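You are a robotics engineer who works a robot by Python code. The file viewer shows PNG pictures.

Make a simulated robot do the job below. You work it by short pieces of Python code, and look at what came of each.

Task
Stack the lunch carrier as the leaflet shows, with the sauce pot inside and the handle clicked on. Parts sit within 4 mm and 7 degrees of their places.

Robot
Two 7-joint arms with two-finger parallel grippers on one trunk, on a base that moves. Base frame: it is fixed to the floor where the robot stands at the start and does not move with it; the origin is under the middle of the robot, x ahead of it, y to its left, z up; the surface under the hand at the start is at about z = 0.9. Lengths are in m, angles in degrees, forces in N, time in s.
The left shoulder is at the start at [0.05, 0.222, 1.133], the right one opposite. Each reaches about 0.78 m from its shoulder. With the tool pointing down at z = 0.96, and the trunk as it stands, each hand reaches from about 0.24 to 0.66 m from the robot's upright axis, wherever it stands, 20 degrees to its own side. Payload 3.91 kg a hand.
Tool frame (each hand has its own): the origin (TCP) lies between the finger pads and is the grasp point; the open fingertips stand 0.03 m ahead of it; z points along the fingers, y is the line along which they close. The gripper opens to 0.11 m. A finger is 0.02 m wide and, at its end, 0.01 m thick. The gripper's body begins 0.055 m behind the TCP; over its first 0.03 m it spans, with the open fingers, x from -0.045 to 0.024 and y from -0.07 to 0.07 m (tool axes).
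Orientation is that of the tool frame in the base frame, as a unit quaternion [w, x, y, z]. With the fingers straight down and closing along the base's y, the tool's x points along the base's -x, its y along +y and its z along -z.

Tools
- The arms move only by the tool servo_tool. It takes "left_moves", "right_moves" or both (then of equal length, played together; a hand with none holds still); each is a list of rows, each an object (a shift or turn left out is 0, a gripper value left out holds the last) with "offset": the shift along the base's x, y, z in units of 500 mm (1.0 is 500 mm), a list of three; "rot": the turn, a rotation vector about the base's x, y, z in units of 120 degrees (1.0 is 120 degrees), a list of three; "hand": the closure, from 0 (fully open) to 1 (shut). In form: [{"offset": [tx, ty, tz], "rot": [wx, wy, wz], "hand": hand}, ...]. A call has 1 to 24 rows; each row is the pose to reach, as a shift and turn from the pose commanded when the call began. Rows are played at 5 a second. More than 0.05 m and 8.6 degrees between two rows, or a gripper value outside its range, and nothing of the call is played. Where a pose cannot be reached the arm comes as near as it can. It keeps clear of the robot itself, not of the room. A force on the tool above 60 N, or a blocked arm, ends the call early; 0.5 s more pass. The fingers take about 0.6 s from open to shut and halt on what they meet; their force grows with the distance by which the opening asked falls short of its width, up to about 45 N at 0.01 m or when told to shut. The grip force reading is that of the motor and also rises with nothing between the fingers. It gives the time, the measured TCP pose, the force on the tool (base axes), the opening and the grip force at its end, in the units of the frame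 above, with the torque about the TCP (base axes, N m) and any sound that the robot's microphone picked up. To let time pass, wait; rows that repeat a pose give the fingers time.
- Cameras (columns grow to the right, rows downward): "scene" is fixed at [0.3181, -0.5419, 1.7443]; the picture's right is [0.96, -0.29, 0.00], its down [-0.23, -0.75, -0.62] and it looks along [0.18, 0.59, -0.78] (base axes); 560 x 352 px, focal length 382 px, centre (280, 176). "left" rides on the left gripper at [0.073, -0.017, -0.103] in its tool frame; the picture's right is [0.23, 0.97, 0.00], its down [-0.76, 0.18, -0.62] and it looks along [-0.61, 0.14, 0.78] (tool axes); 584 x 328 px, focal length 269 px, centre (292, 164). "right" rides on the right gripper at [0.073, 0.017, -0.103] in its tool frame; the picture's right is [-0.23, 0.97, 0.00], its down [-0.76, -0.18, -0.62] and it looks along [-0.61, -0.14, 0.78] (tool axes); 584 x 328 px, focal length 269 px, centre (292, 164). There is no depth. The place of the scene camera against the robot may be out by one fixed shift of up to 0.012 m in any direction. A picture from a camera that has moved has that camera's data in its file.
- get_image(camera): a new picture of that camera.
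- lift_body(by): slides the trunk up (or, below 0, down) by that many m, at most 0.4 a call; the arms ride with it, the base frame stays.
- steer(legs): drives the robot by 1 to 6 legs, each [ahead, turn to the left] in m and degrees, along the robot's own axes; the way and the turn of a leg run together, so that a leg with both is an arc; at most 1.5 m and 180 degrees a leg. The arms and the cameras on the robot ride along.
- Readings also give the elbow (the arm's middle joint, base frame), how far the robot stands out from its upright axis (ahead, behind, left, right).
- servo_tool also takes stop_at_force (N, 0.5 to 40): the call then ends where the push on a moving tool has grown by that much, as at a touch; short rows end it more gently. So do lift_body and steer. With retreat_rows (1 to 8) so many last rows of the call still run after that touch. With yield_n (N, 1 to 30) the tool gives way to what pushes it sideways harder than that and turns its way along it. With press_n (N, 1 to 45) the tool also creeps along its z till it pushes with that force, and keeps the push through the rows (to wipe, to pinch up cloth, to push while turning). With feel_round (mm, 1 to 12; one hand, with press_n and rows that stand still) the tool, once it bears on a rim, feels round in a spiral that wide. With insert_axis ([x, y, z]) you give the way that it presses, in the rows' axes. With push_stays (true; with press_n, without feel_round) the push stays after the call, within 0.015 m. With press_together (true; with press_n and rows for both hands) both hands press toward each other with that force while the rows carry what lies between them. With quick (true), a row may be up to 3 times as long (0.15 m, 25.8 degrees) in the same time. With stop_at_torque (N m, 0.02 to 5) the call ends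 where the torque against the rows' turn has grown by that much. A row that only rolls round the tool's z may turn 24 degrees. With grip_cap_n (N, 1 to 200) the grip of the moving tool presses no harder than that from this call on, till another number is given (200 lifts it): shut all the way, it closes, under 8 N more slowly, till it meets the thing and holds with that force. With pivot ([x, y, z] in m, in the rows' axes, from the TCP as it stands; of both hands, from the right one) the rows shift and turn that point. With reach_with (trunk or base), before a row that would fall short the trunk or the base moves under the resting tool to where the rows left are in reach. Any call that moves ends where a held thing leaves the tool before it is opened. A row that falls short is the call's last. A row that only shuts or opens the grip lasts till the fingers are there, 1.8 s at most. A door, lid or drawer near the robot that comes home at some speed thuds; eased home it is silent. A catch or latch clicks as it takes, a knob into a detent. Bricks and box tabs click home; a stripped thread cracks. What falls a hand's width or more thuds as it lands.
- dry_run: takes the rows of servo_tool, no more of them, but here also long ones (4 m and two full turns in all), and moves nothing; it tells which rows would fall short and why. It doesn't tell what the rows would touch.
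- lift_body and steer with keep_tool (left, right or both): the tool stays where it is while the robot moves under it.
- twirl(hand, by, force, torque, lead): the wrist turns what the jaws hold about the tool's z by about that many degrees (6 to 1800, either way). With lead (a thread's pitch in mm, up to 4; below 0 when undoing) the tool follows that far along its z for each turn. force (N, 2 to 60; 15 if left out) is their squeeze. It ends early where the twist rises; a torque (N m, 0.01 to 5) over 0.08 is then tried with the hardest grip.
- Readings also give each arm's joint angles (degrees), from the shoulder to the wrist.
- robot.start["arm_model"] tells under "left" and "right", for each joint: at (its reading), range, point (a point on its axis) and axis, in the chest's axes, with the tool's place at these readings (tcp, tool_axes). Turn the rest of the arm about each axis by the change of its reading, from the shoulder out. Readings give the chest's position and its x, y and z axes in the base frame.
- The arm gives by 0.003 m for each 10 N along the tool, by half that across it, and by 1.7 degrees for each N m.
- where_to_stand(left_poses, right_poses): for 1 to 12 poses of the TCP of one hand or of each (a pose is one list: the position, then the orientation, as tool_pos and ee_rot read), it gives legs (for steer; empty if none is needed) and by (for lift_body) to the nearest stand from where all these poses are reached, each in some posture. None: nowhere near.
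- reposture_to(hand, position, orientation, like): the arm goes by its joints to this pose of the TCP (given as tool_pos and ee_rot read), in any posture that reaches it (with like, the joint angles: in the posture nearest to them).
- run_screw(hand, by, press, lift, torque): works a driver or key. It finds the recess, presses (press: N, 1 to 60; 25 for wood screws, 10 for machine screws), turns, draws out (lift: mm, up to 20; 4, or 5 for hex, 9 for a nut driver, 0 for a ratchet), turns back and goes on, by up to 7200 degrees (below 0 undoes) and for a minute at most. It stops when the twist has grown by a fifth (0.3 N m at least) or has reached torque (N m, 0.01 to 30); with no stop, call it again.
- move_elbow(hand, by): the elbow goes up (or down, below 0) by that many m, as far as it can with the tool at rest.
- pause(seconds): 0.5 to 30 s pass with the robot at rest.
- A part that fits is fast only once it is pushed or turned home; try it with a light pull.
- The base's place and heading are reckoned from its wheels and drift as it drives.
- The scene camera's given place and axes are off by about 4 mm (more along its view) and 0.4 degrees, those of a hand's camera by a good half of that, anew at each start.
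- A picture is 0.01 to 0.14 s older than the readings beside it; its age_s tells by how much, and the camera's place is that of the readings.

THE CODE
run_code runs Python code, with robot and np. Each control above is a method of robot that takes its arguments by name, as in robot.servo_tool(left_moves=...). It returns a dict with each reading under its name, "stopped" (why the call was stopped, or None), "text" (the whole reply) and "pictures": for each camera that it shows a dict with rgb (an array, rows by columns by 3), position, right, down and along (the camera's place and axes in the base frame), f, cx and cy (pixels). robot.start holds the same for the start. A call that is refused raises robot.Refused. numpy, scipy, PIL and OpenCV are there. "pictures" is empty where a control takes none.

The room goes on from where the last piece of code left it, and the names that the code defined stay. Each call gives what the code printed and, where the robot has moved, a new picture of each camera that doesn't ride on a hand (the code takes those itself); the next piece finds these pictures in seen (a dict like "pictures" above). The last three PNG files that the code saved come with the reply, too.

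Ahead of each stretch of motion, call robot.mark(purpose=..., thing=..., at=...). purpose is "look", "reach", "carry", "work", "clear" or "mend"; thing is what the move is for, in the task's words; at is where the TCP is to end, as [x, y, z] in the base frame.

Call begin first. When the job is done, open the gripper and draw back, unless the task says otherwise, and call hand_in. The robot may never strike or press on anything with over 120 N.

Request:
begin()

```text
The code runs in /workdir/runs/start0.
time: 0.0
left_tool_pos: [0.38, 0.1382, 1.1869]
left_ee_rot: [0.0, -0.001, 1.0, 0.0]
left_ft_force: [0.0, -0.4, 0.2]
left_torque: [0.02, -0.04, 0.0]
left_width: 0.1097
left_grasp_force: 0.1
left_joint angles: [115.5, 34.8, -75.2, 97.0, -63.3, 114.9, -109.0]
left_elbow: [0.2753, 0.3789, 1.2485]
right_tool_pos: [0.2683, -0.0759, 1.1807]
right_ee_rot: [0.0, 0.001, 1.0, 0.0]
right_ft_force: [0.3, 0.3, -1.1]
right_torque: [0.03, 0.01, 0.0]
right_width: 0.11
right_grasp_force: 0.1
right_joint angles: [110.1, 24.5, -59.4, 113.6, -54.4, 115.2, -77.6]
right_elbow: [0.3052, -0.3291, 1.2378]
trunk travel left (down, up): [-0.375, 0.107]
robot x, y, heading: [0.0033, -0.0015, 0.0]
stands out: [0.424, 0.293, 0.443, 0.397]
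chest position: [-0.0003, 0.0004, 1.1334]
chest axes: [[1.0, 0.0, 0.0], [0.0, 1.0, 0.0], [0.0, 0.0, 1.0]]
at 0 s; pictures: scene
```

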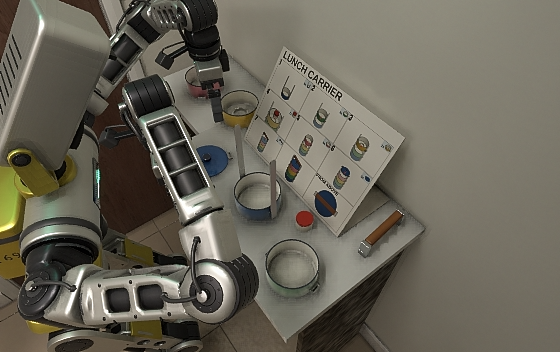

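```python
from PIL import Image
import cv2, json
print(robot.start.keys())
def save(p,name,s=2):
    im=Image.fromarray(p['rgb']); im=im.resize((im.width*s,im.height*s),Image.LANCZOS); im.save(name)
P={}
for c in ['scene','left','right']:
    r=robot.get_image(camera=c)
    P[c]=r['pictures'][c]
    print({k:v for k,v in P[c].items() if k!='rgb'})
    save(P[c],c+'.png',3 if c=='scene' else 2)
print(robot.start['arm_model'])
```

```text
dict_keys(['stopped', 'text', 'time', 'left_tool_pos', 'left_ee_rot', 'left_ft_force', 'left_torque', 'left_width', 'left_grasp_force', 'left_joint angles', 'left_elbow', 'right_tool_pos', 'right_ee_rot', 'right_ft_force', 'right_torque', 'right_width', 'right_grasp_force', 'right_joint angles', 'right_elbow', 'trunk travel left (down, up)', 'robot x, y, heading', 'stands out', 'chest position', 'chest axes', 'pictures', 'arm_model'])
{'position': array([ 0.3181, -0.5419,  1.7443]), 'right': array([ 0.9557, -0.2943,  0.    ]), 'down': array([-0.2305, -0.7485, -0.6218]), 'along': array([ 0.183 ,  0.5943, -0.7832]), 'f': 382.0, 'cx': 280.0, 'cy': 176.0, 'age_s': 0.02}
{'position': array([0.3061, 0.1208, 1.2892]), 'right': array([-0.2284,  0.9736, -0.0015]), 'down': array([0.7611, 0.1795, 0.6233]), 'along': array([ 0.6071,  0.1412, -0.782 ]), 'f': 269.1, 'cx': 292.0, 'cy': 164.0, 'age_s': 0.043}
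{'position': array([ 0.1939, -0.0605,  1.284 ]), 'right': array([0.2289, 0.9735, 0.001 ]), 'down': array([ 0.7621, -0.1799,  0.622 ]), 'along': array([ 0.6057, -0.1416, -0.783 ]), 'f': 269.1, 'cx': 292.0, 'cy': 164.0, 'age_s': 0.028}
{'left': {'at': [115.5, 34.79, -75.22, 96.95, -63.29, 114.88, -108.96], 'range': [[-66.0, 170.0], [-23.0, 147.0], [-147.0, 147.0], [2.0, 144.0], [-164.0, 164.0], [-115.0, 115.0], [-172.0, 172.0]], 'point': [[0.05, 0.1578, 0.0], [0.05, 0.2222, 0.0], [0.1162, 0.2732, 0.0316], [0.2784, 0.3762, 0.1146], [0.3213, 0.3066, 0.1616], [0.3791, 0.1387, 0.2441], [0.3792, 0.1386, 0.1891]], 'axis': [[0.0, -1.0, 0.0], [-0.4305, 0.0, 0.9026], [-0.7412, -0.5706, -0.3535], [0.5476, -0.2095, -0.8101], [-0.2956, 0.8573, -0.4215], [0.9454, 0.3259, -0.0001], [-0.0001, 0.0008, 1.0]], 'slides': [False, False, False, False, False, False, False], 'tcp': [0.3792, 0.1385, 0.0541], 'tool_axes': [[-1.0, -0.0011, -0.0001], [-0.0011, 1.0, -0.0008], [0.0001, -0.0008, -1.0]]}, 'right': {'at': [110.06, 24.51, -59.39, 113.6, -54.44, 115.16, -77.58], 'range': [[-66.0, 170.0], [-23.0, 147.0], [-147.0, 147.0], [2.0, 144.0], [-164.0, 164.0], [-115.0, 115.0], [-172.0, 172.0]], 'point': [[0.05, -0.1578, 0.0], [0.05, -0.2222, 0.0], [0.1263, -0.2593, 0.0279], [0.3076, -0.33, 0.1049], [0.3066, -0.2499, 0.1546], [0.2684, -0.0769, 0.238], [0.2684, -0.0768, 0.183]], 'axis': [[0.0, -1.0, 0.0], [0.3429, 0.0, -0.9394], [0.8547, -0.4148, 0.312], [-0.4935, -0.4633, 0.7361], [-0.1948, 0.8837, 0.4256], [-0.9766, -0.2152, -0.0002], [0.0001, 0.0004, -1.0]], 'slides': [False, False, False, False, False, False, False], 'tcp': [0.2684, -0.0768, 0.048], 'tool_axes': [[-1.0, -0.0001, -0.0001], [-0.0001, 1.0, 0.0004], [0.0001, 0.0004, -1.0]]}}
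at 0 s; pictures: scene.png, left.png, right.png
```

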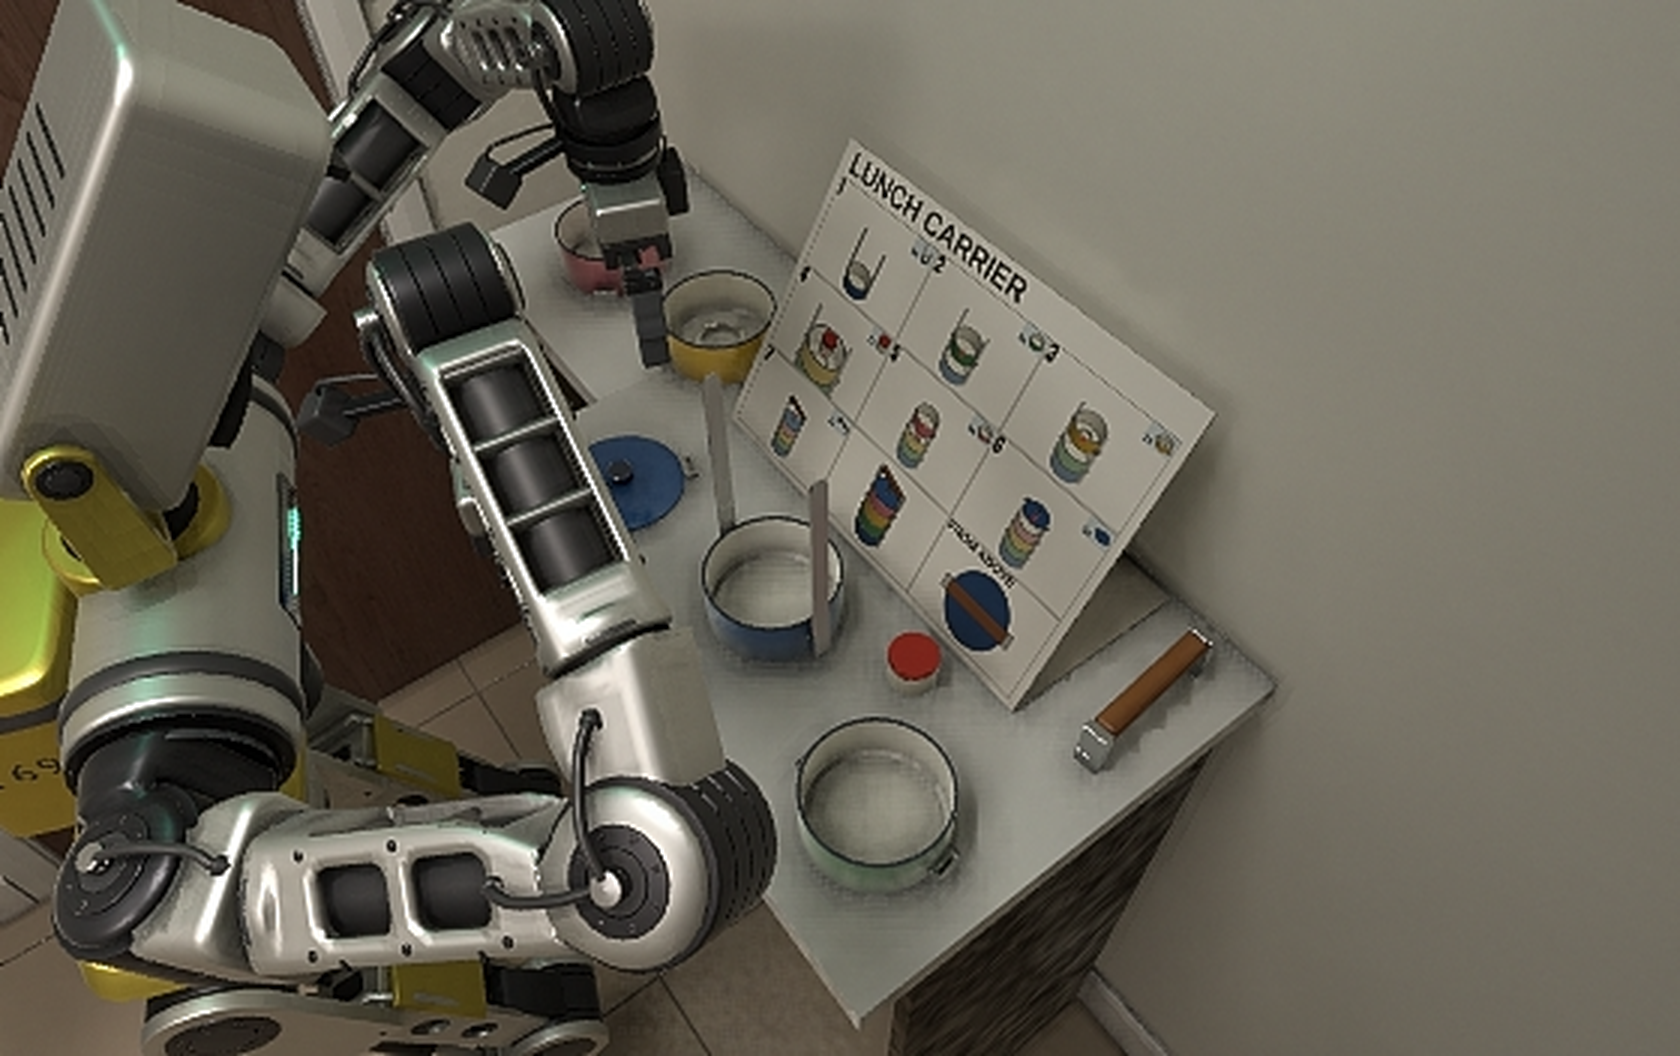

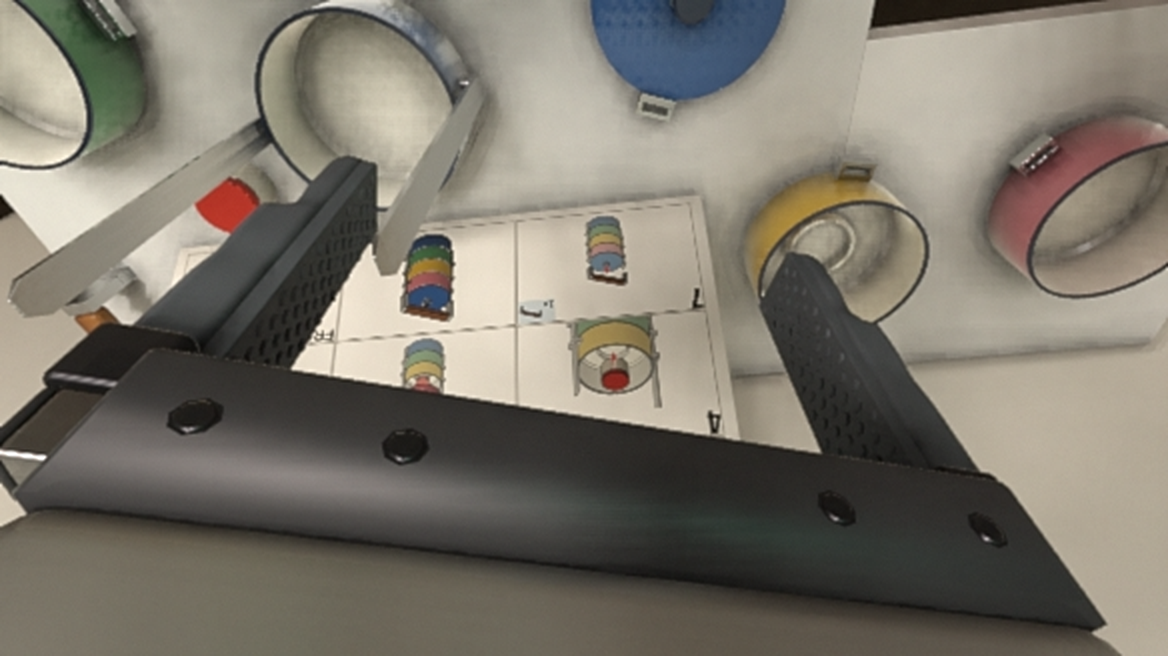

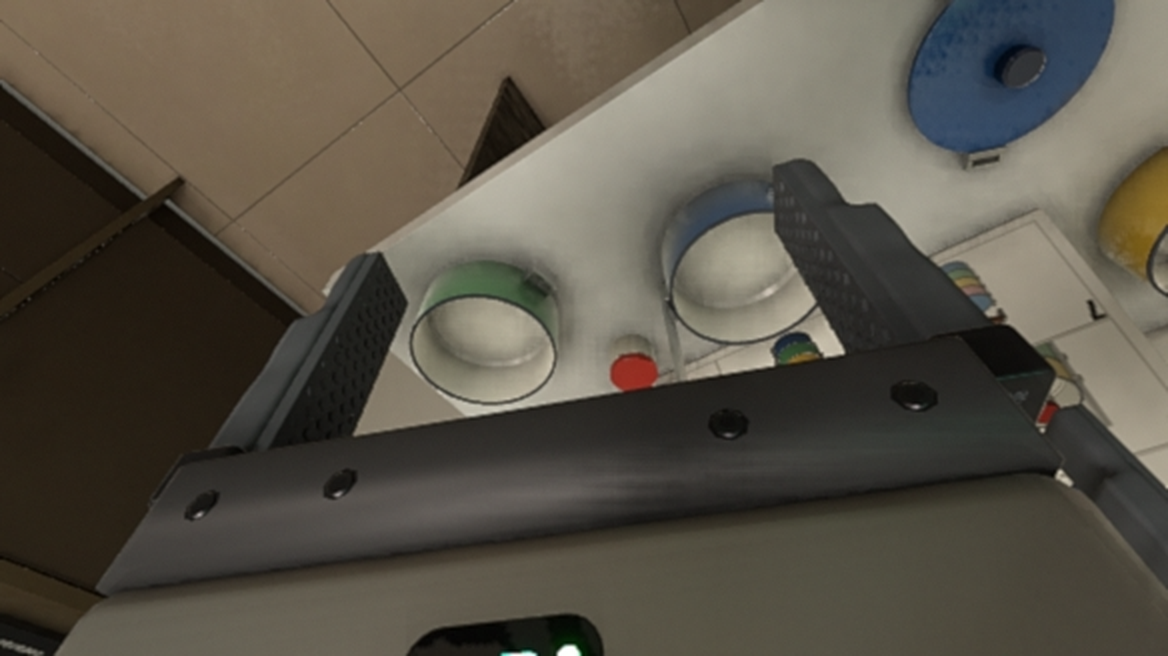

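```python
img=P['scene']['rgb']
src=np.float32([[851,139],[1217,413],[1014,710],[733,414]])/3-0.33
W,H=1500,1200
M=cv2.getPerspectiveTransform(src,np.float32([[0,0],[W,0],[W,H],[0,H]]))
Image.fromarray(cv2.warpPerspective(img,M,(W,H),flags=cv2.INTER_CUBIC)).save('leaf.png')
def crop(p,box,s,name,rot=0):
    im=Image.fromarray(p['rgb']).crop(box); im=im.resize((im.width*s,im.height*s),Image.BICUBIC)
    if rot: im=im.rotate(rot,expand=True)
    im.save(name)
crop(P['left'],(150,90,380,220),6,'l.png',180)
crop(P['scene'],(180,60,430,310),6,'s.png')
```

```text
at 0 s; pictures: leaf.png, l.png, s.png
```

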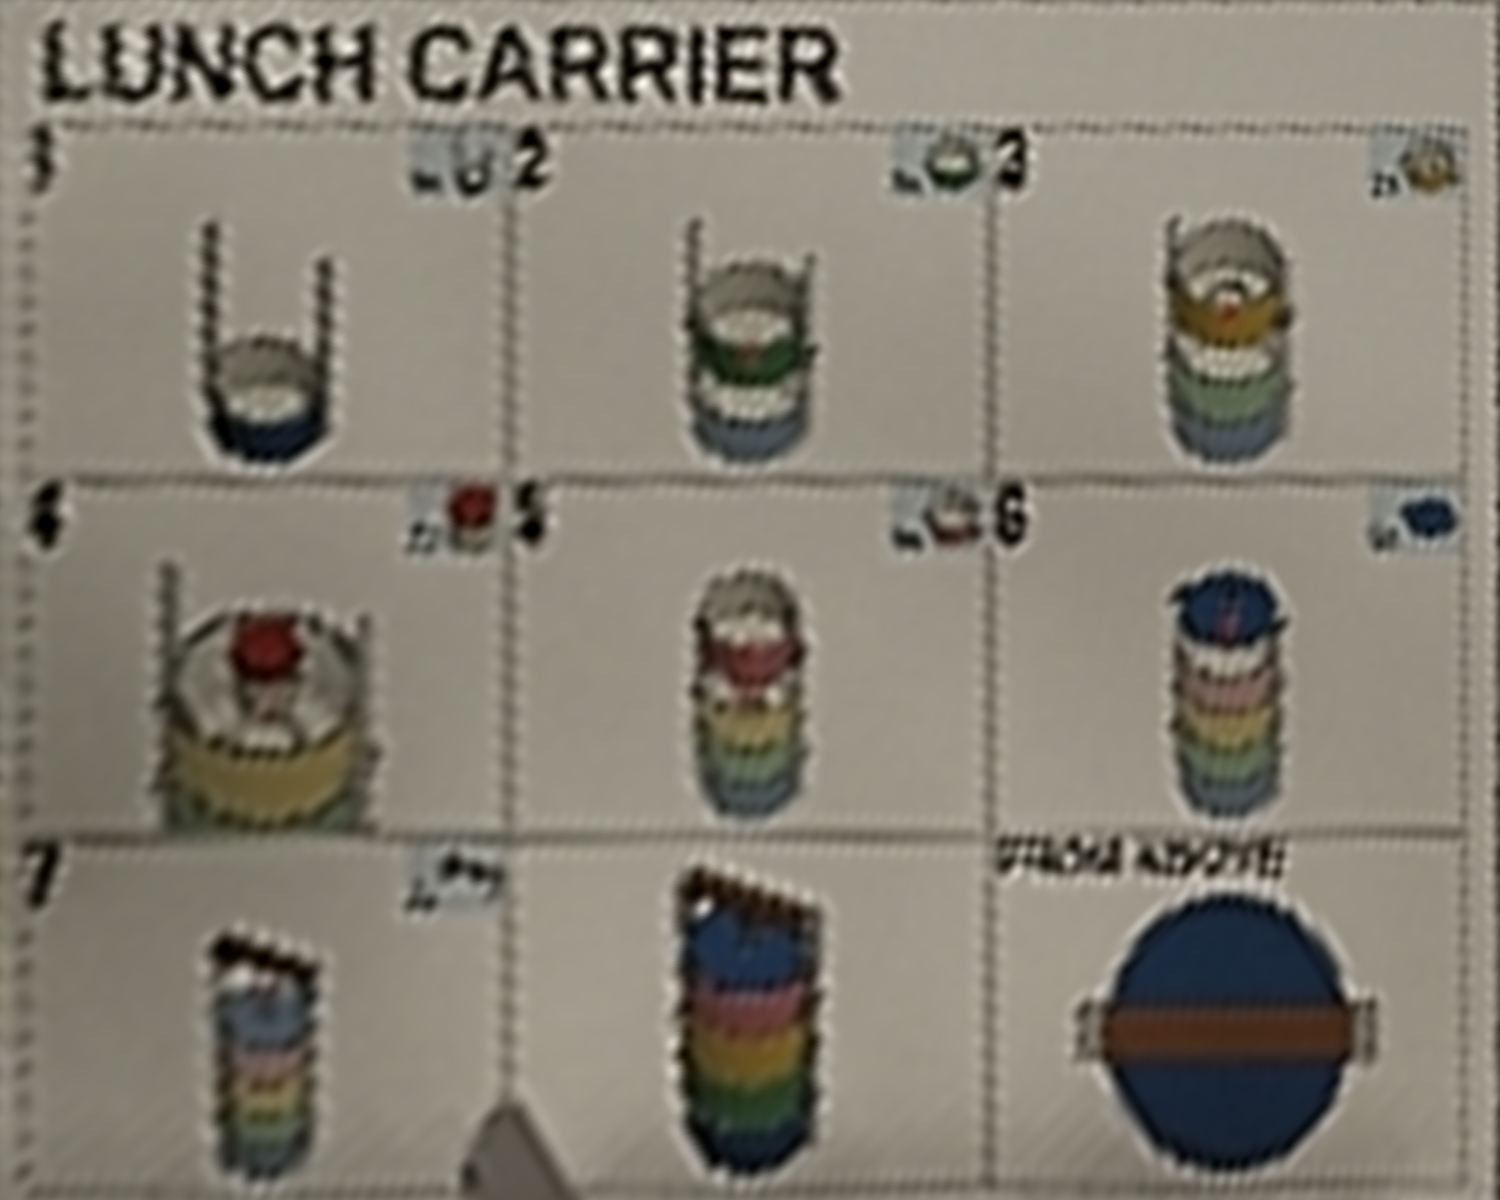

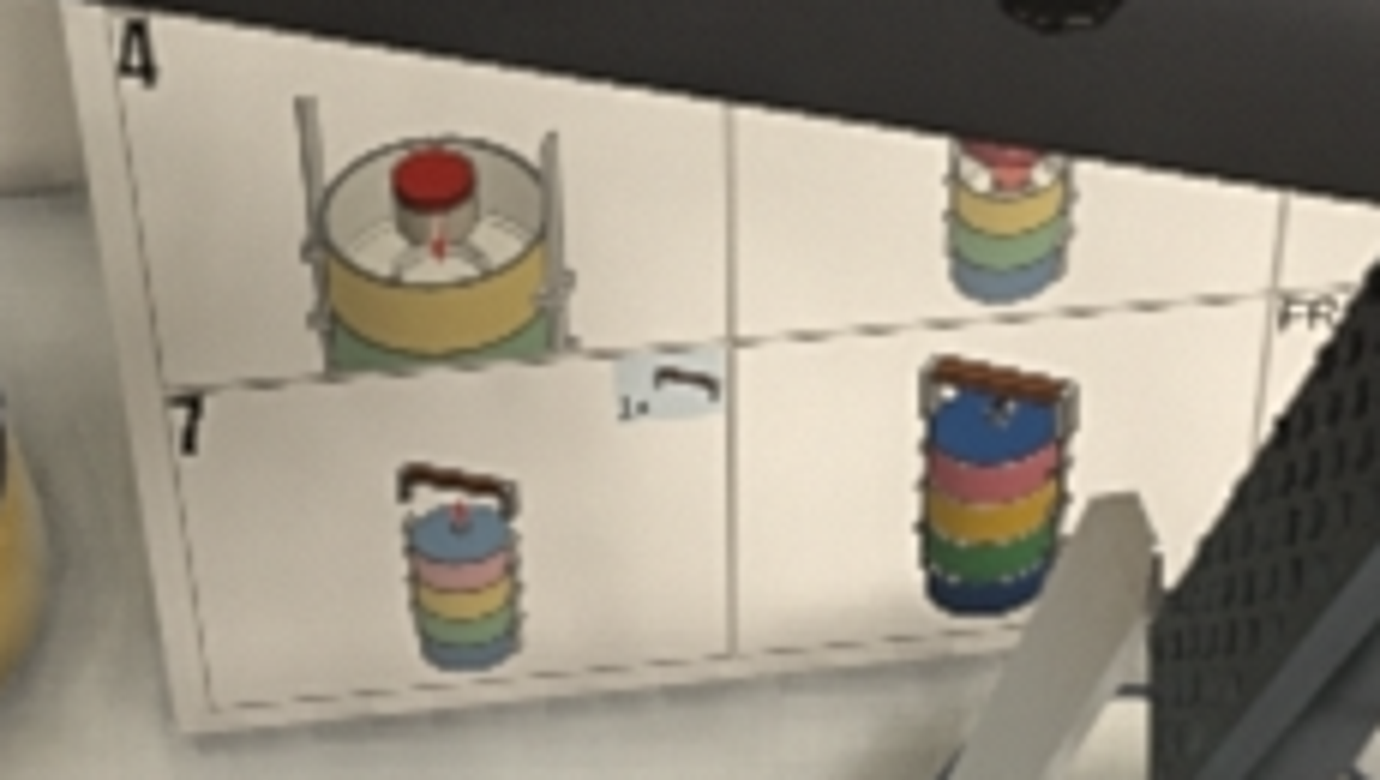

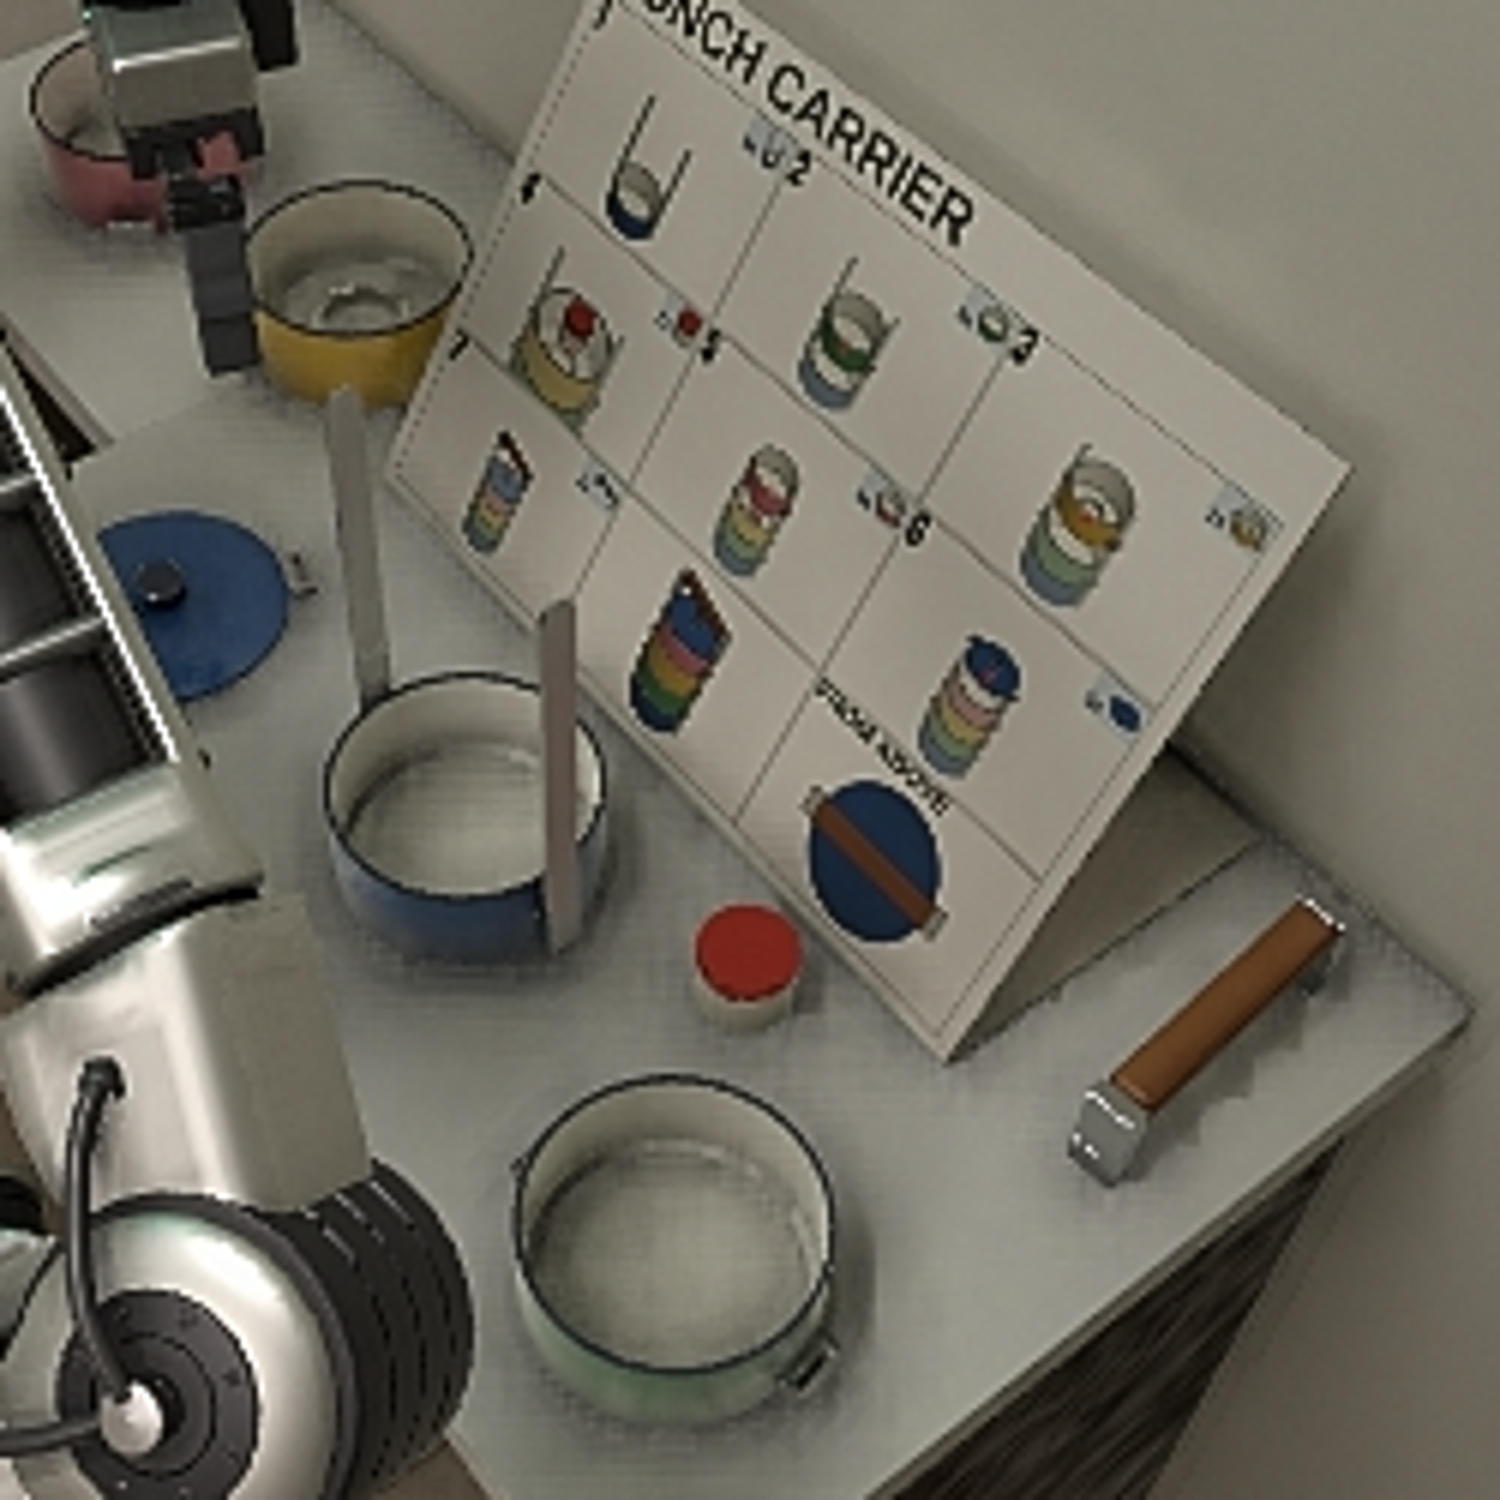

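```python
from PIL import ImageDraw
def proj(p,X):
    d=np.asarray(X,float)-p['position']; z=d@p['along']
    return np.stack([p['cx']+p['f']*(d@p['right'])/z, p['cy']+p['f']*(d@p['down'])/z],-1)
def ray(p,uv):
    d=p['along']+p['right']*(uv[0]-p['cx'])/p['f']+p['down']*(uv[1]-p['cy'])/p['f']; return d/np.linalg.norm(d)
def atz(p,uv,z):
    d=ray(p,uv); return p['position']+d*(z-p['position'][2])/d[2]
def tri(obs):
    A=np.zeros((3,3));b=np.zeros(3)
    for p,uv in obs:
        d=ray(p,uv);Q=np.eye(3)-np.outer(d,d);A+=Q;b+=Q@p['position']
    X=np.linalg.solve(A,b)
    return X,[np.round(proj(p,X)-uv,1) for p,uv in obs]
def view(p,box,s,name,curves=(),pts=(),grid=10,gain=1.0):
    # continuous coords: pixel i spans [i,i+1)
    a=np.clip(p['rgb'].astype(float)*gain,0,255).astype(np.uint8)
    im=Image.fromarray(a).crop(box); im=im.resize((im.width*s,im.height*s),Image.BICUBIC)
    d=ImageDraw.Draw(im)
    f=lambda uv:((uv[0]-box[0])*s,(uv[1]-box[1])*s)
    if grid:
        for u in range((box[0]//grid+1)*grid,box[2],grid):
            x=f((u,0))[0]; d.line([(x,0),(x,8)],fill=(255,255,0)); d.text((x-8,10),str(u),fill=(255,255,0))
        for v in range((box[1]//grid+1)*grid,box[3],grid):
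            y=f((0,v))[1]; d.line([(0,y),(8,y)],fill=(255,255,0)); d.text((10,y-5),str(v),fill=(255,255,0))
    cols=[(255,0,0),(0,255,0),(0,255,255),(255,0,255),(255,160,0)]
    for i,c in enumerate(curves):
        d.line([f(q) for q in proj(p,c)],fill=cols[i%5],width=1)
    for X in pts:
        x,y=f(proj(p,X)); d.ellipse([x-2,y-2,x+2,y+2],fill=(255,0,255))
    im.save(name)
view(P['left'],(0,0,260,180),6,'a.png')
view(P['left'],(290,0,584,180),5,'b.png')
view(P['right'],(190,0,584,220),4,'c.png')
```

```text
at 0 s; pictures: a.png, b.png, c.png
```

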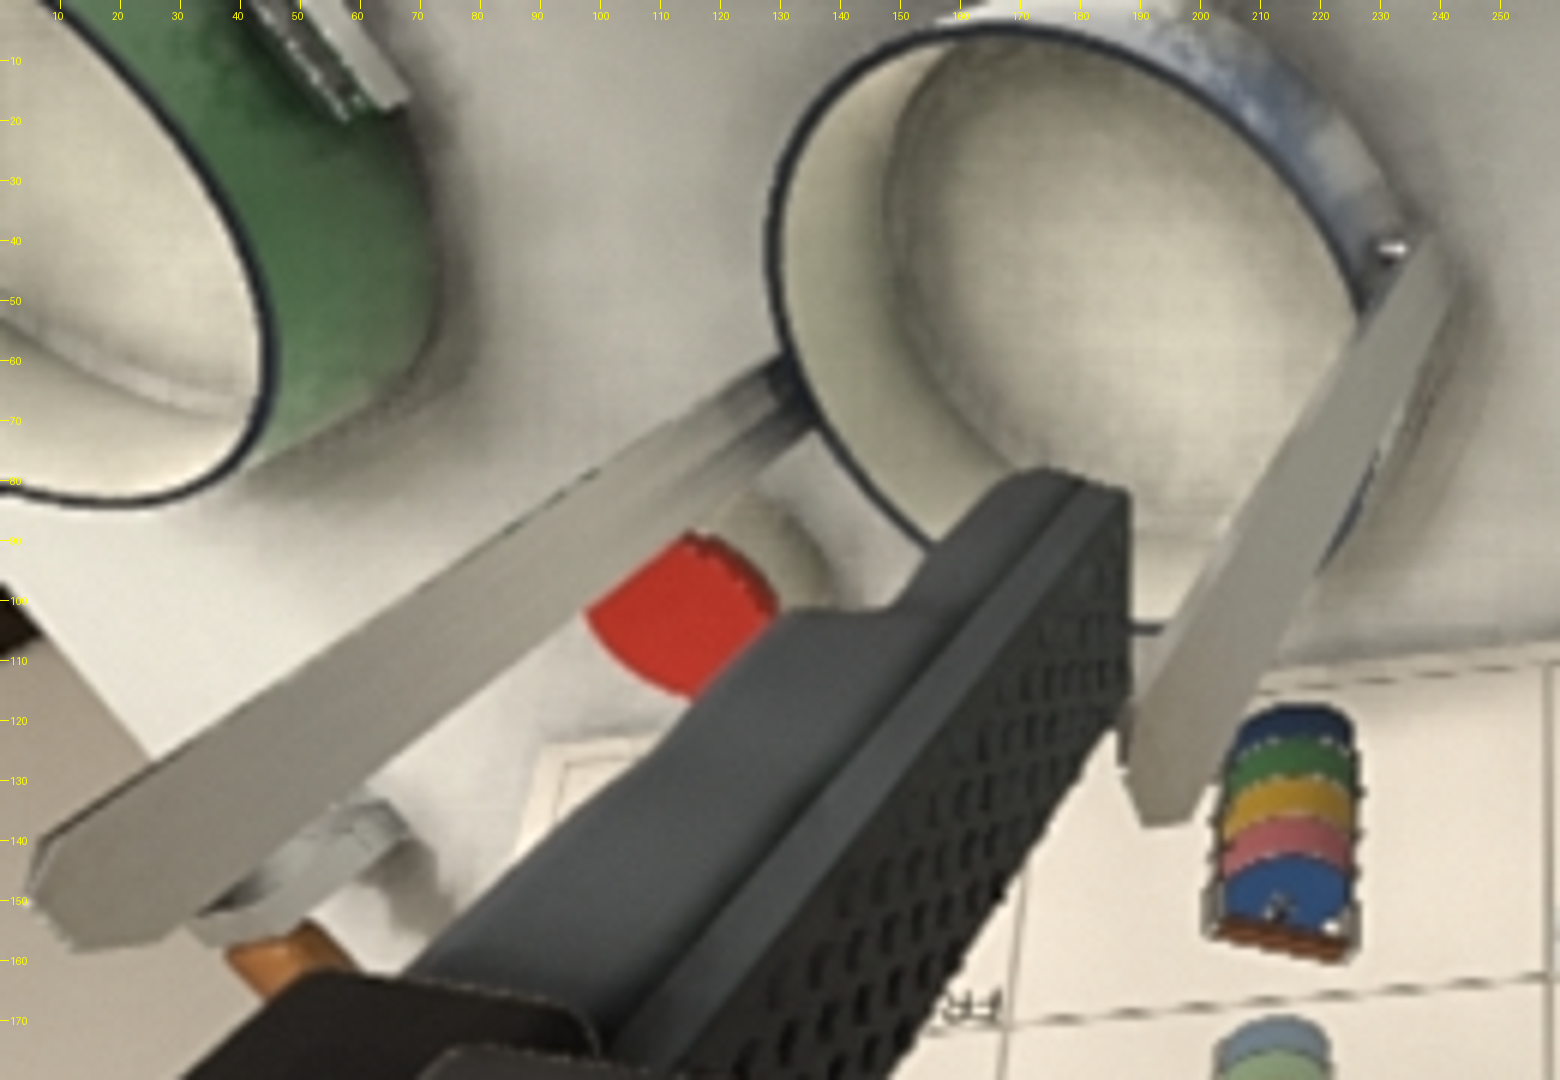

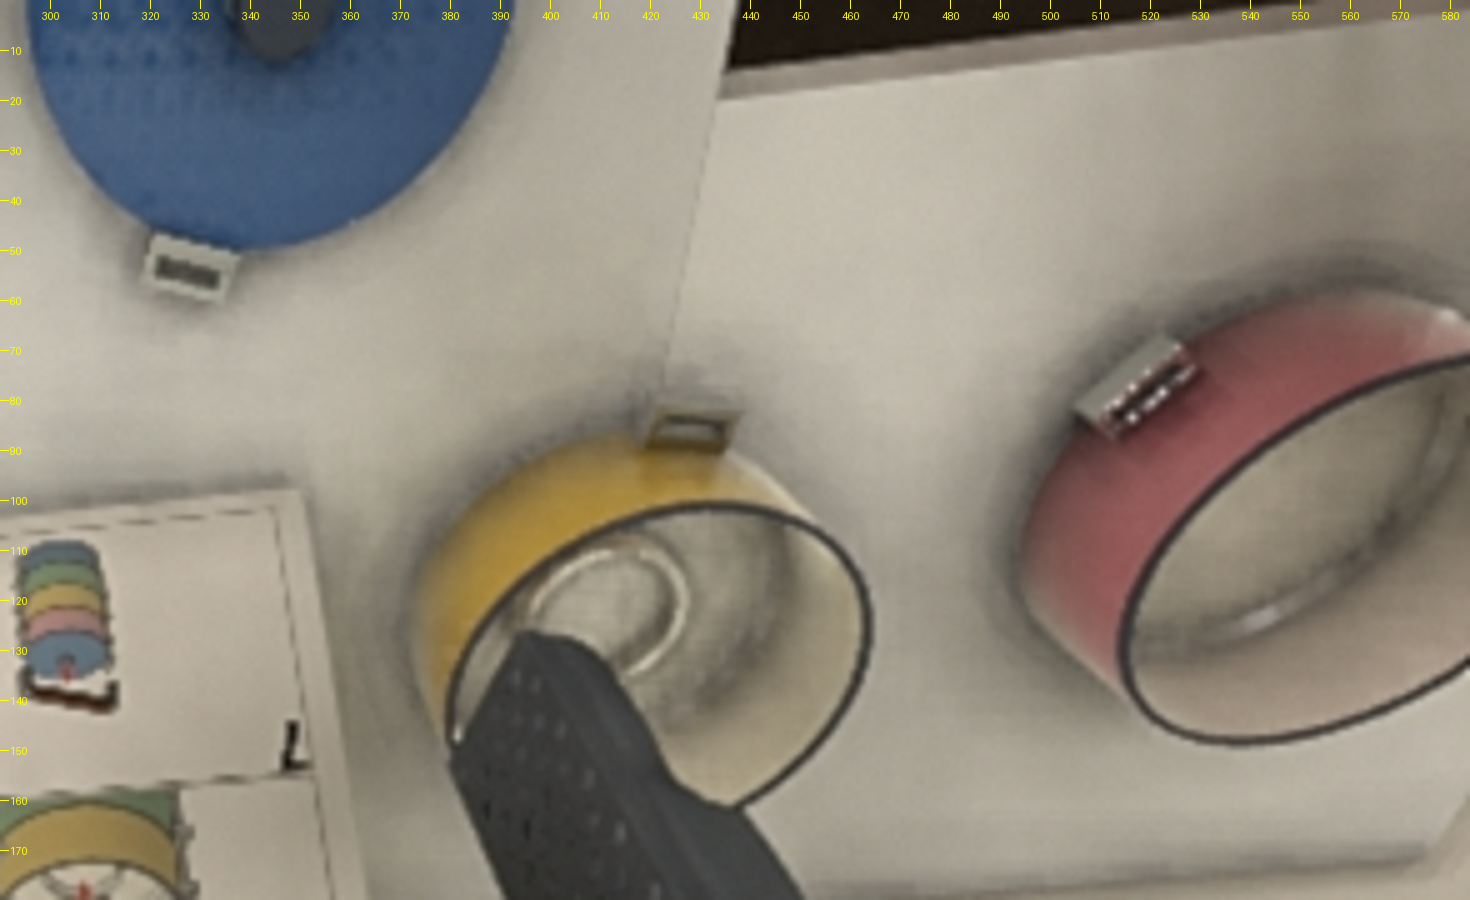

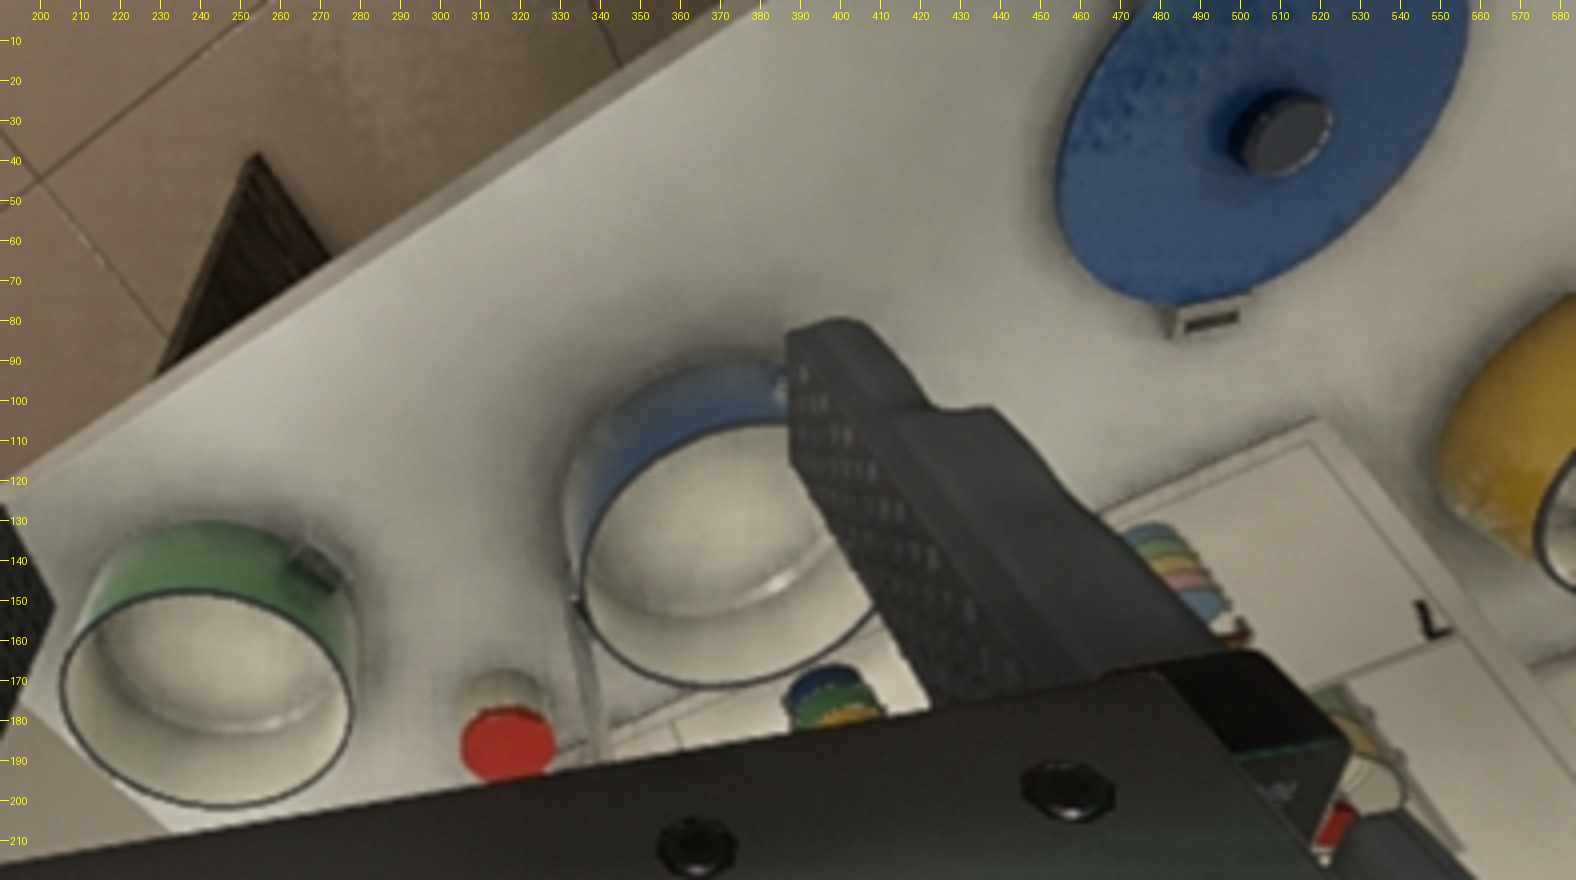

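```python
from scipy.optimize import least_squares
from scipy.ndimage import map_coordinates, gaussian_filter
def circ(c,r,n=120,a0=0,a1=360):
    t=np.radians(np.linspace(a0,a1,n)); return np.stack([c[0]+r*np.cos(t),c[1]+r*np.sin(t),np.full(n,c[2])],-1)
def fit_pts(obs,x0,fix={}):
    def res(x):
        x=x.copy()
        for k,v in fix.items(): x[k]=v
        o=[]
        for p,pts in obs:
            for uv in pts:
                X=atz(p,uv,x[2]); o.append((np.hypot(X[0]-x[0],X[1]-x[1])-x[3])*p['f']/np.linalg.norm(X-p['position']))
        return np.array(o)
    s=least_squares(res,np.array(x0,float),loss='soft_l1',f_scale=0.3,x_scale=0.01)
    x=s.x
    for k,v in fix.items(): x[k]=v
    return x,res(x)
def ridge(p,C,w=3,thr=25):
    g=p['rgb'].astype(float).max(-1)
    uv=proj(p,C); t=np.gradient(uv,axis=0); t/=np.linalg.norm(t,axis=1)[:,None]; n=np.stack([-t[:,1],t[:,0]],-1)
    s=np.arange(-w,w+0.01,0.1); out=[]
    for q,nn in zip(uv,n):
        if not(w+2<q[0]<g.shape[1]-w-2 and w+2<q[1]<g.shape[0]-w-2): continue
        f=lambda ss:map_coordinates(g,[q[1]+nn[1]*ss-.5,q[0]+nn[0]*ss-.5],order=1)
        v=f(s); sc=np.minimum(f(s-2),f(s+2))-v
        i=np.argmax(sc)
        if sc[i]>thr and 0<i<len(s)-1:
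            ss=s[i]+np.arange(-1.5,1.51,0.1); vv=f(ss); ww=np.clip(min(vv[0],vv[-1])-vv,0,None)
            if ww.sum()>0: out.append(q+nn*(ww*ss).sum()/ww.sum())
    return out
S,L,R=P['scene'],P['left'],P['right']
def sc6(l): return [(180+x/6,60+y/6) for x,y in l]
init={'blue':[(S,sc6([(326,790),(470,675),(606,790),(470,896),(360,715),(370,865)])),(L,[(128.5,42),(168,4.7),(210,22),(226,50),(145,80),(190,105)]),(R,[(335.5,148),(380,106),(370,171.5),(350,117),(400,160)])],
'green':[(S,sc6([(517,1220),(672,1077),(834,1220),(680,1371)])),(L,[(44.5,58),(20,83.5),(25,15)]),(R,[(205.5,172),(238,148),(278,178),(246,201.5)])],
'yellow':[(S,sc6([(360,182),(472,250),(360,334),(250,250)])),(L,[(432,101),(464,125),(380,143),(440,160),(400,111)])],
'pink':[(S,sc6([(33,100),(60,55),(100,157),(55,140)])),(L,[(514.7,131),(540,148),(580,72),(540,90),(580,134)])]}
T={}
for k,o in init.items():
    X=atz(o[0][0],np.mean(o[0][1],0),0.95)
    x,r=fit_pts(o,[*X,0.06])
    for it in range(3):
        ob=[(p,ridge(p,circ(x[:3],x[3]),w=2.5)) for p,_ in o]
        x,r=fit_pts(ob,x)
    T[k]=x; print(k,x.round(4),r.std().round(2),[len(b) for a,b in ob])
    for p,b in ob:
        print('    ',fit_pts([(p,b)],x,{2:x[2]})[0].round(4))
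    if k in('blue','green'): print('  hands only',fit_pts(ob[1:],x)[0].round(4))
```

```text
blue [0.4334 0.0177 0.9709 0.0563] 0.78 [93, 69, 12]
     [0.4316 0.0167 0.9709 0.0581]
     [0.4336 0.0176 0.9709 0.0561]
     [0.3177 0.077  0.9709 0.1832]
  hands only [0.4333 0.0179 0.9717 0.056 ]
green [ 0.454  -0.1941  0.9666  0.0581] 0.86 [109, 45, 38]
     [ 0.4541 -0.1941  0.9666  0.058 ]
     [ 0.4553 -0.1933  0.9666  0.057 ]
     [ 0.4467 -0.1996  0.9666  0.0559]
  hands only [ 0.4596 -0.2054  0.9521  0.0588]
yellow [0.4612 0.3336 0.9862 0.0548] 0.88 [95, 77]
     [0.4611 0.3356 0.9862 0.0566]
     [0.459  0.3327 0.9862 0.0531]
pink [0.3669 0.4064 1.053  0.0421] 0.72 [48, 72]
     [0.3759 0.4072 1.053  0.0512]
     [0.3677 0.4057 1.053  0.0414]
at 0 s; pictures: none, as the robot has not moved
```

```python
from scipy.spatial.transform import Rotation as Rot
def fit1(p,pts,z,x0=None,thr=15):
    if x0 is None:
        X=atz(p,np.mean(pts,0),z); x0=[*X,0.058]
    x=np.array(x0,float)
    if pts is not None: x,_=fit_pts([(p,pts)],x,{2:z})
    for it in range(3):
        b=ridge(p,circ(x[:3],x[3],180),w=2 if it<2 else 1.2,thr=thr)
        x,r=fit_pts([(p,b)],x,{2:z})
    b=[q for q,e in zip(b,r) if abs(e)<0.5]
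    return x,b,r
OB={}
for k,o in init.items():
    for p,pts in o:
        x,b,r=fit1(p,pts,0.96); nm='S' if p is S else 'L' if p is L else 'R'
        OB[k,nm]=b; print(k,nm,x.round(4),len(b),r.std().round(2))
def adj(p,d):
    q=dict(p); q['position']=p['position']+d[:3]; Rr=Rot.from_rotvec(d[3:6])
    for k in('right','down','along'): q[k]=Rr.apply(p[k])
    return q
names=list(init)
def rimres(p,pts,c,r):
    pts=np.array(pts); d=p['along']+np.outer((pts[:,0]-p['cx'])/p['f'],p['right'])+np.outer((pts[:,1]-p['cy'])/p['f'],p['down'])
    t=(c[2]-p['position'][2])/d[:,2]; X=p['position']+d*t[:,None]
    return (np.hypot(X[:,0]-c[0],X[:,1]-c[1])-r)*p['f']/t
def res(x):
    cams={'S':adj(S,x[13:19]),'L':adj(L,x[19:25]),'R':adj(R,x[25:31])}
    o=[]
    for (k,nm),b in OB.items():
        i=names.index(k); o.append(rimres(cams[nm],b,x[3*i:3*i+3],x[12])/0.5)
    o+= [x[13:16]/0.007,x[16:19]/0.005,x[19:22]/0.0015,x[22:25]/0.003,x[25:28]/0.0015,x[28:31]/0.003]
    return np.concatenate(o)
x0=np.r_[np.concatenate([T[k][:3] for k in names]),0.058,np.zeros(18)]
s=least_squares(res,x0,x_scale=0.01); x=s.x
sd=np.sqrt(np.diag(np.linalg.inv(s.jac.T@s.jac)))
print(x[:12].reshape(4,3).round(4),x[12],x[13:].reshape(3,6).round(4),sd[:13].round(4),s.fun.std())
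Sa,La,Ra=adj(S,x[13:19]),adj(L,x[19:25]),adj(R,x[25:31])
C={k:x[3*i:3*i+3].copy() for i,k in enumerate(names)}; RR=x[12]
```

```text
blue S [0.4332 0.0244 0.96   0.059 ] 140 0.26
blue L [0.438  0.0142 0.96   0.058 ] 116 0.23
blue R [0.4316 0.007  0.96   0.0572] 112 0.24
green S [ 0.4553 -0.1911  0.96    0.0585] 172 0.19
green L [ 0.4584 -0.1997  0.96    0.0581] 71 0.08
green R [ 0.4519 -0.2025  0.96    0.057 ] 172 0.22
yellow S [0.4662 0.3661 0.96   0.0585] 145 0.28
yellow L [0.4723 0.3511 0.96   0.0577] 124 0.18
pink S [0.3802 0.5353 0.96   0.0552] 67 0.34
pink L [0.392  0.518  0.96   0.0577] 111 0.1
[[ 0.44    0.0116  0.9513]
 [ 0.461  -0.2053  0.9514]
 [ 0.475   0.3558  0.9503]
 [ 0.3928  0.5269  0.9502]] 0.059020126568759185 [[ 0.0021 -0.0142 -0.0017 -0.0025 -0.0008 -0.0055]
 [-0.0004 -0.0015 -0.0026  0.0019  0.0005  0.0019]
 [ 0.0003  0.0021  0.0027 -0.0001  0.0005  0.0006]] [0.0018 0.0012 0.0027 0.0019 0.002  0.0027 0.002  0.0027 0.0027 0.0018
 0.0038 0.0028 0.0004] 0.5129936788435523
at 0 s; pictures: none, as the robot has not moved
```

```python
view(Sa,(225,115,325,240),12,'a.png',[circ(C['blue'],RR)])
view(Sa,(255,200,415,305),9,'b.png',[circ(C['green'],RR)])
view(Sa,(175,55,270,190),11,'c.png',[circ(C['yellow'],RR),circ(C['pink'],RR)])
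```

```text
at 0 s; pictures: a.png, b.png, c.png
```

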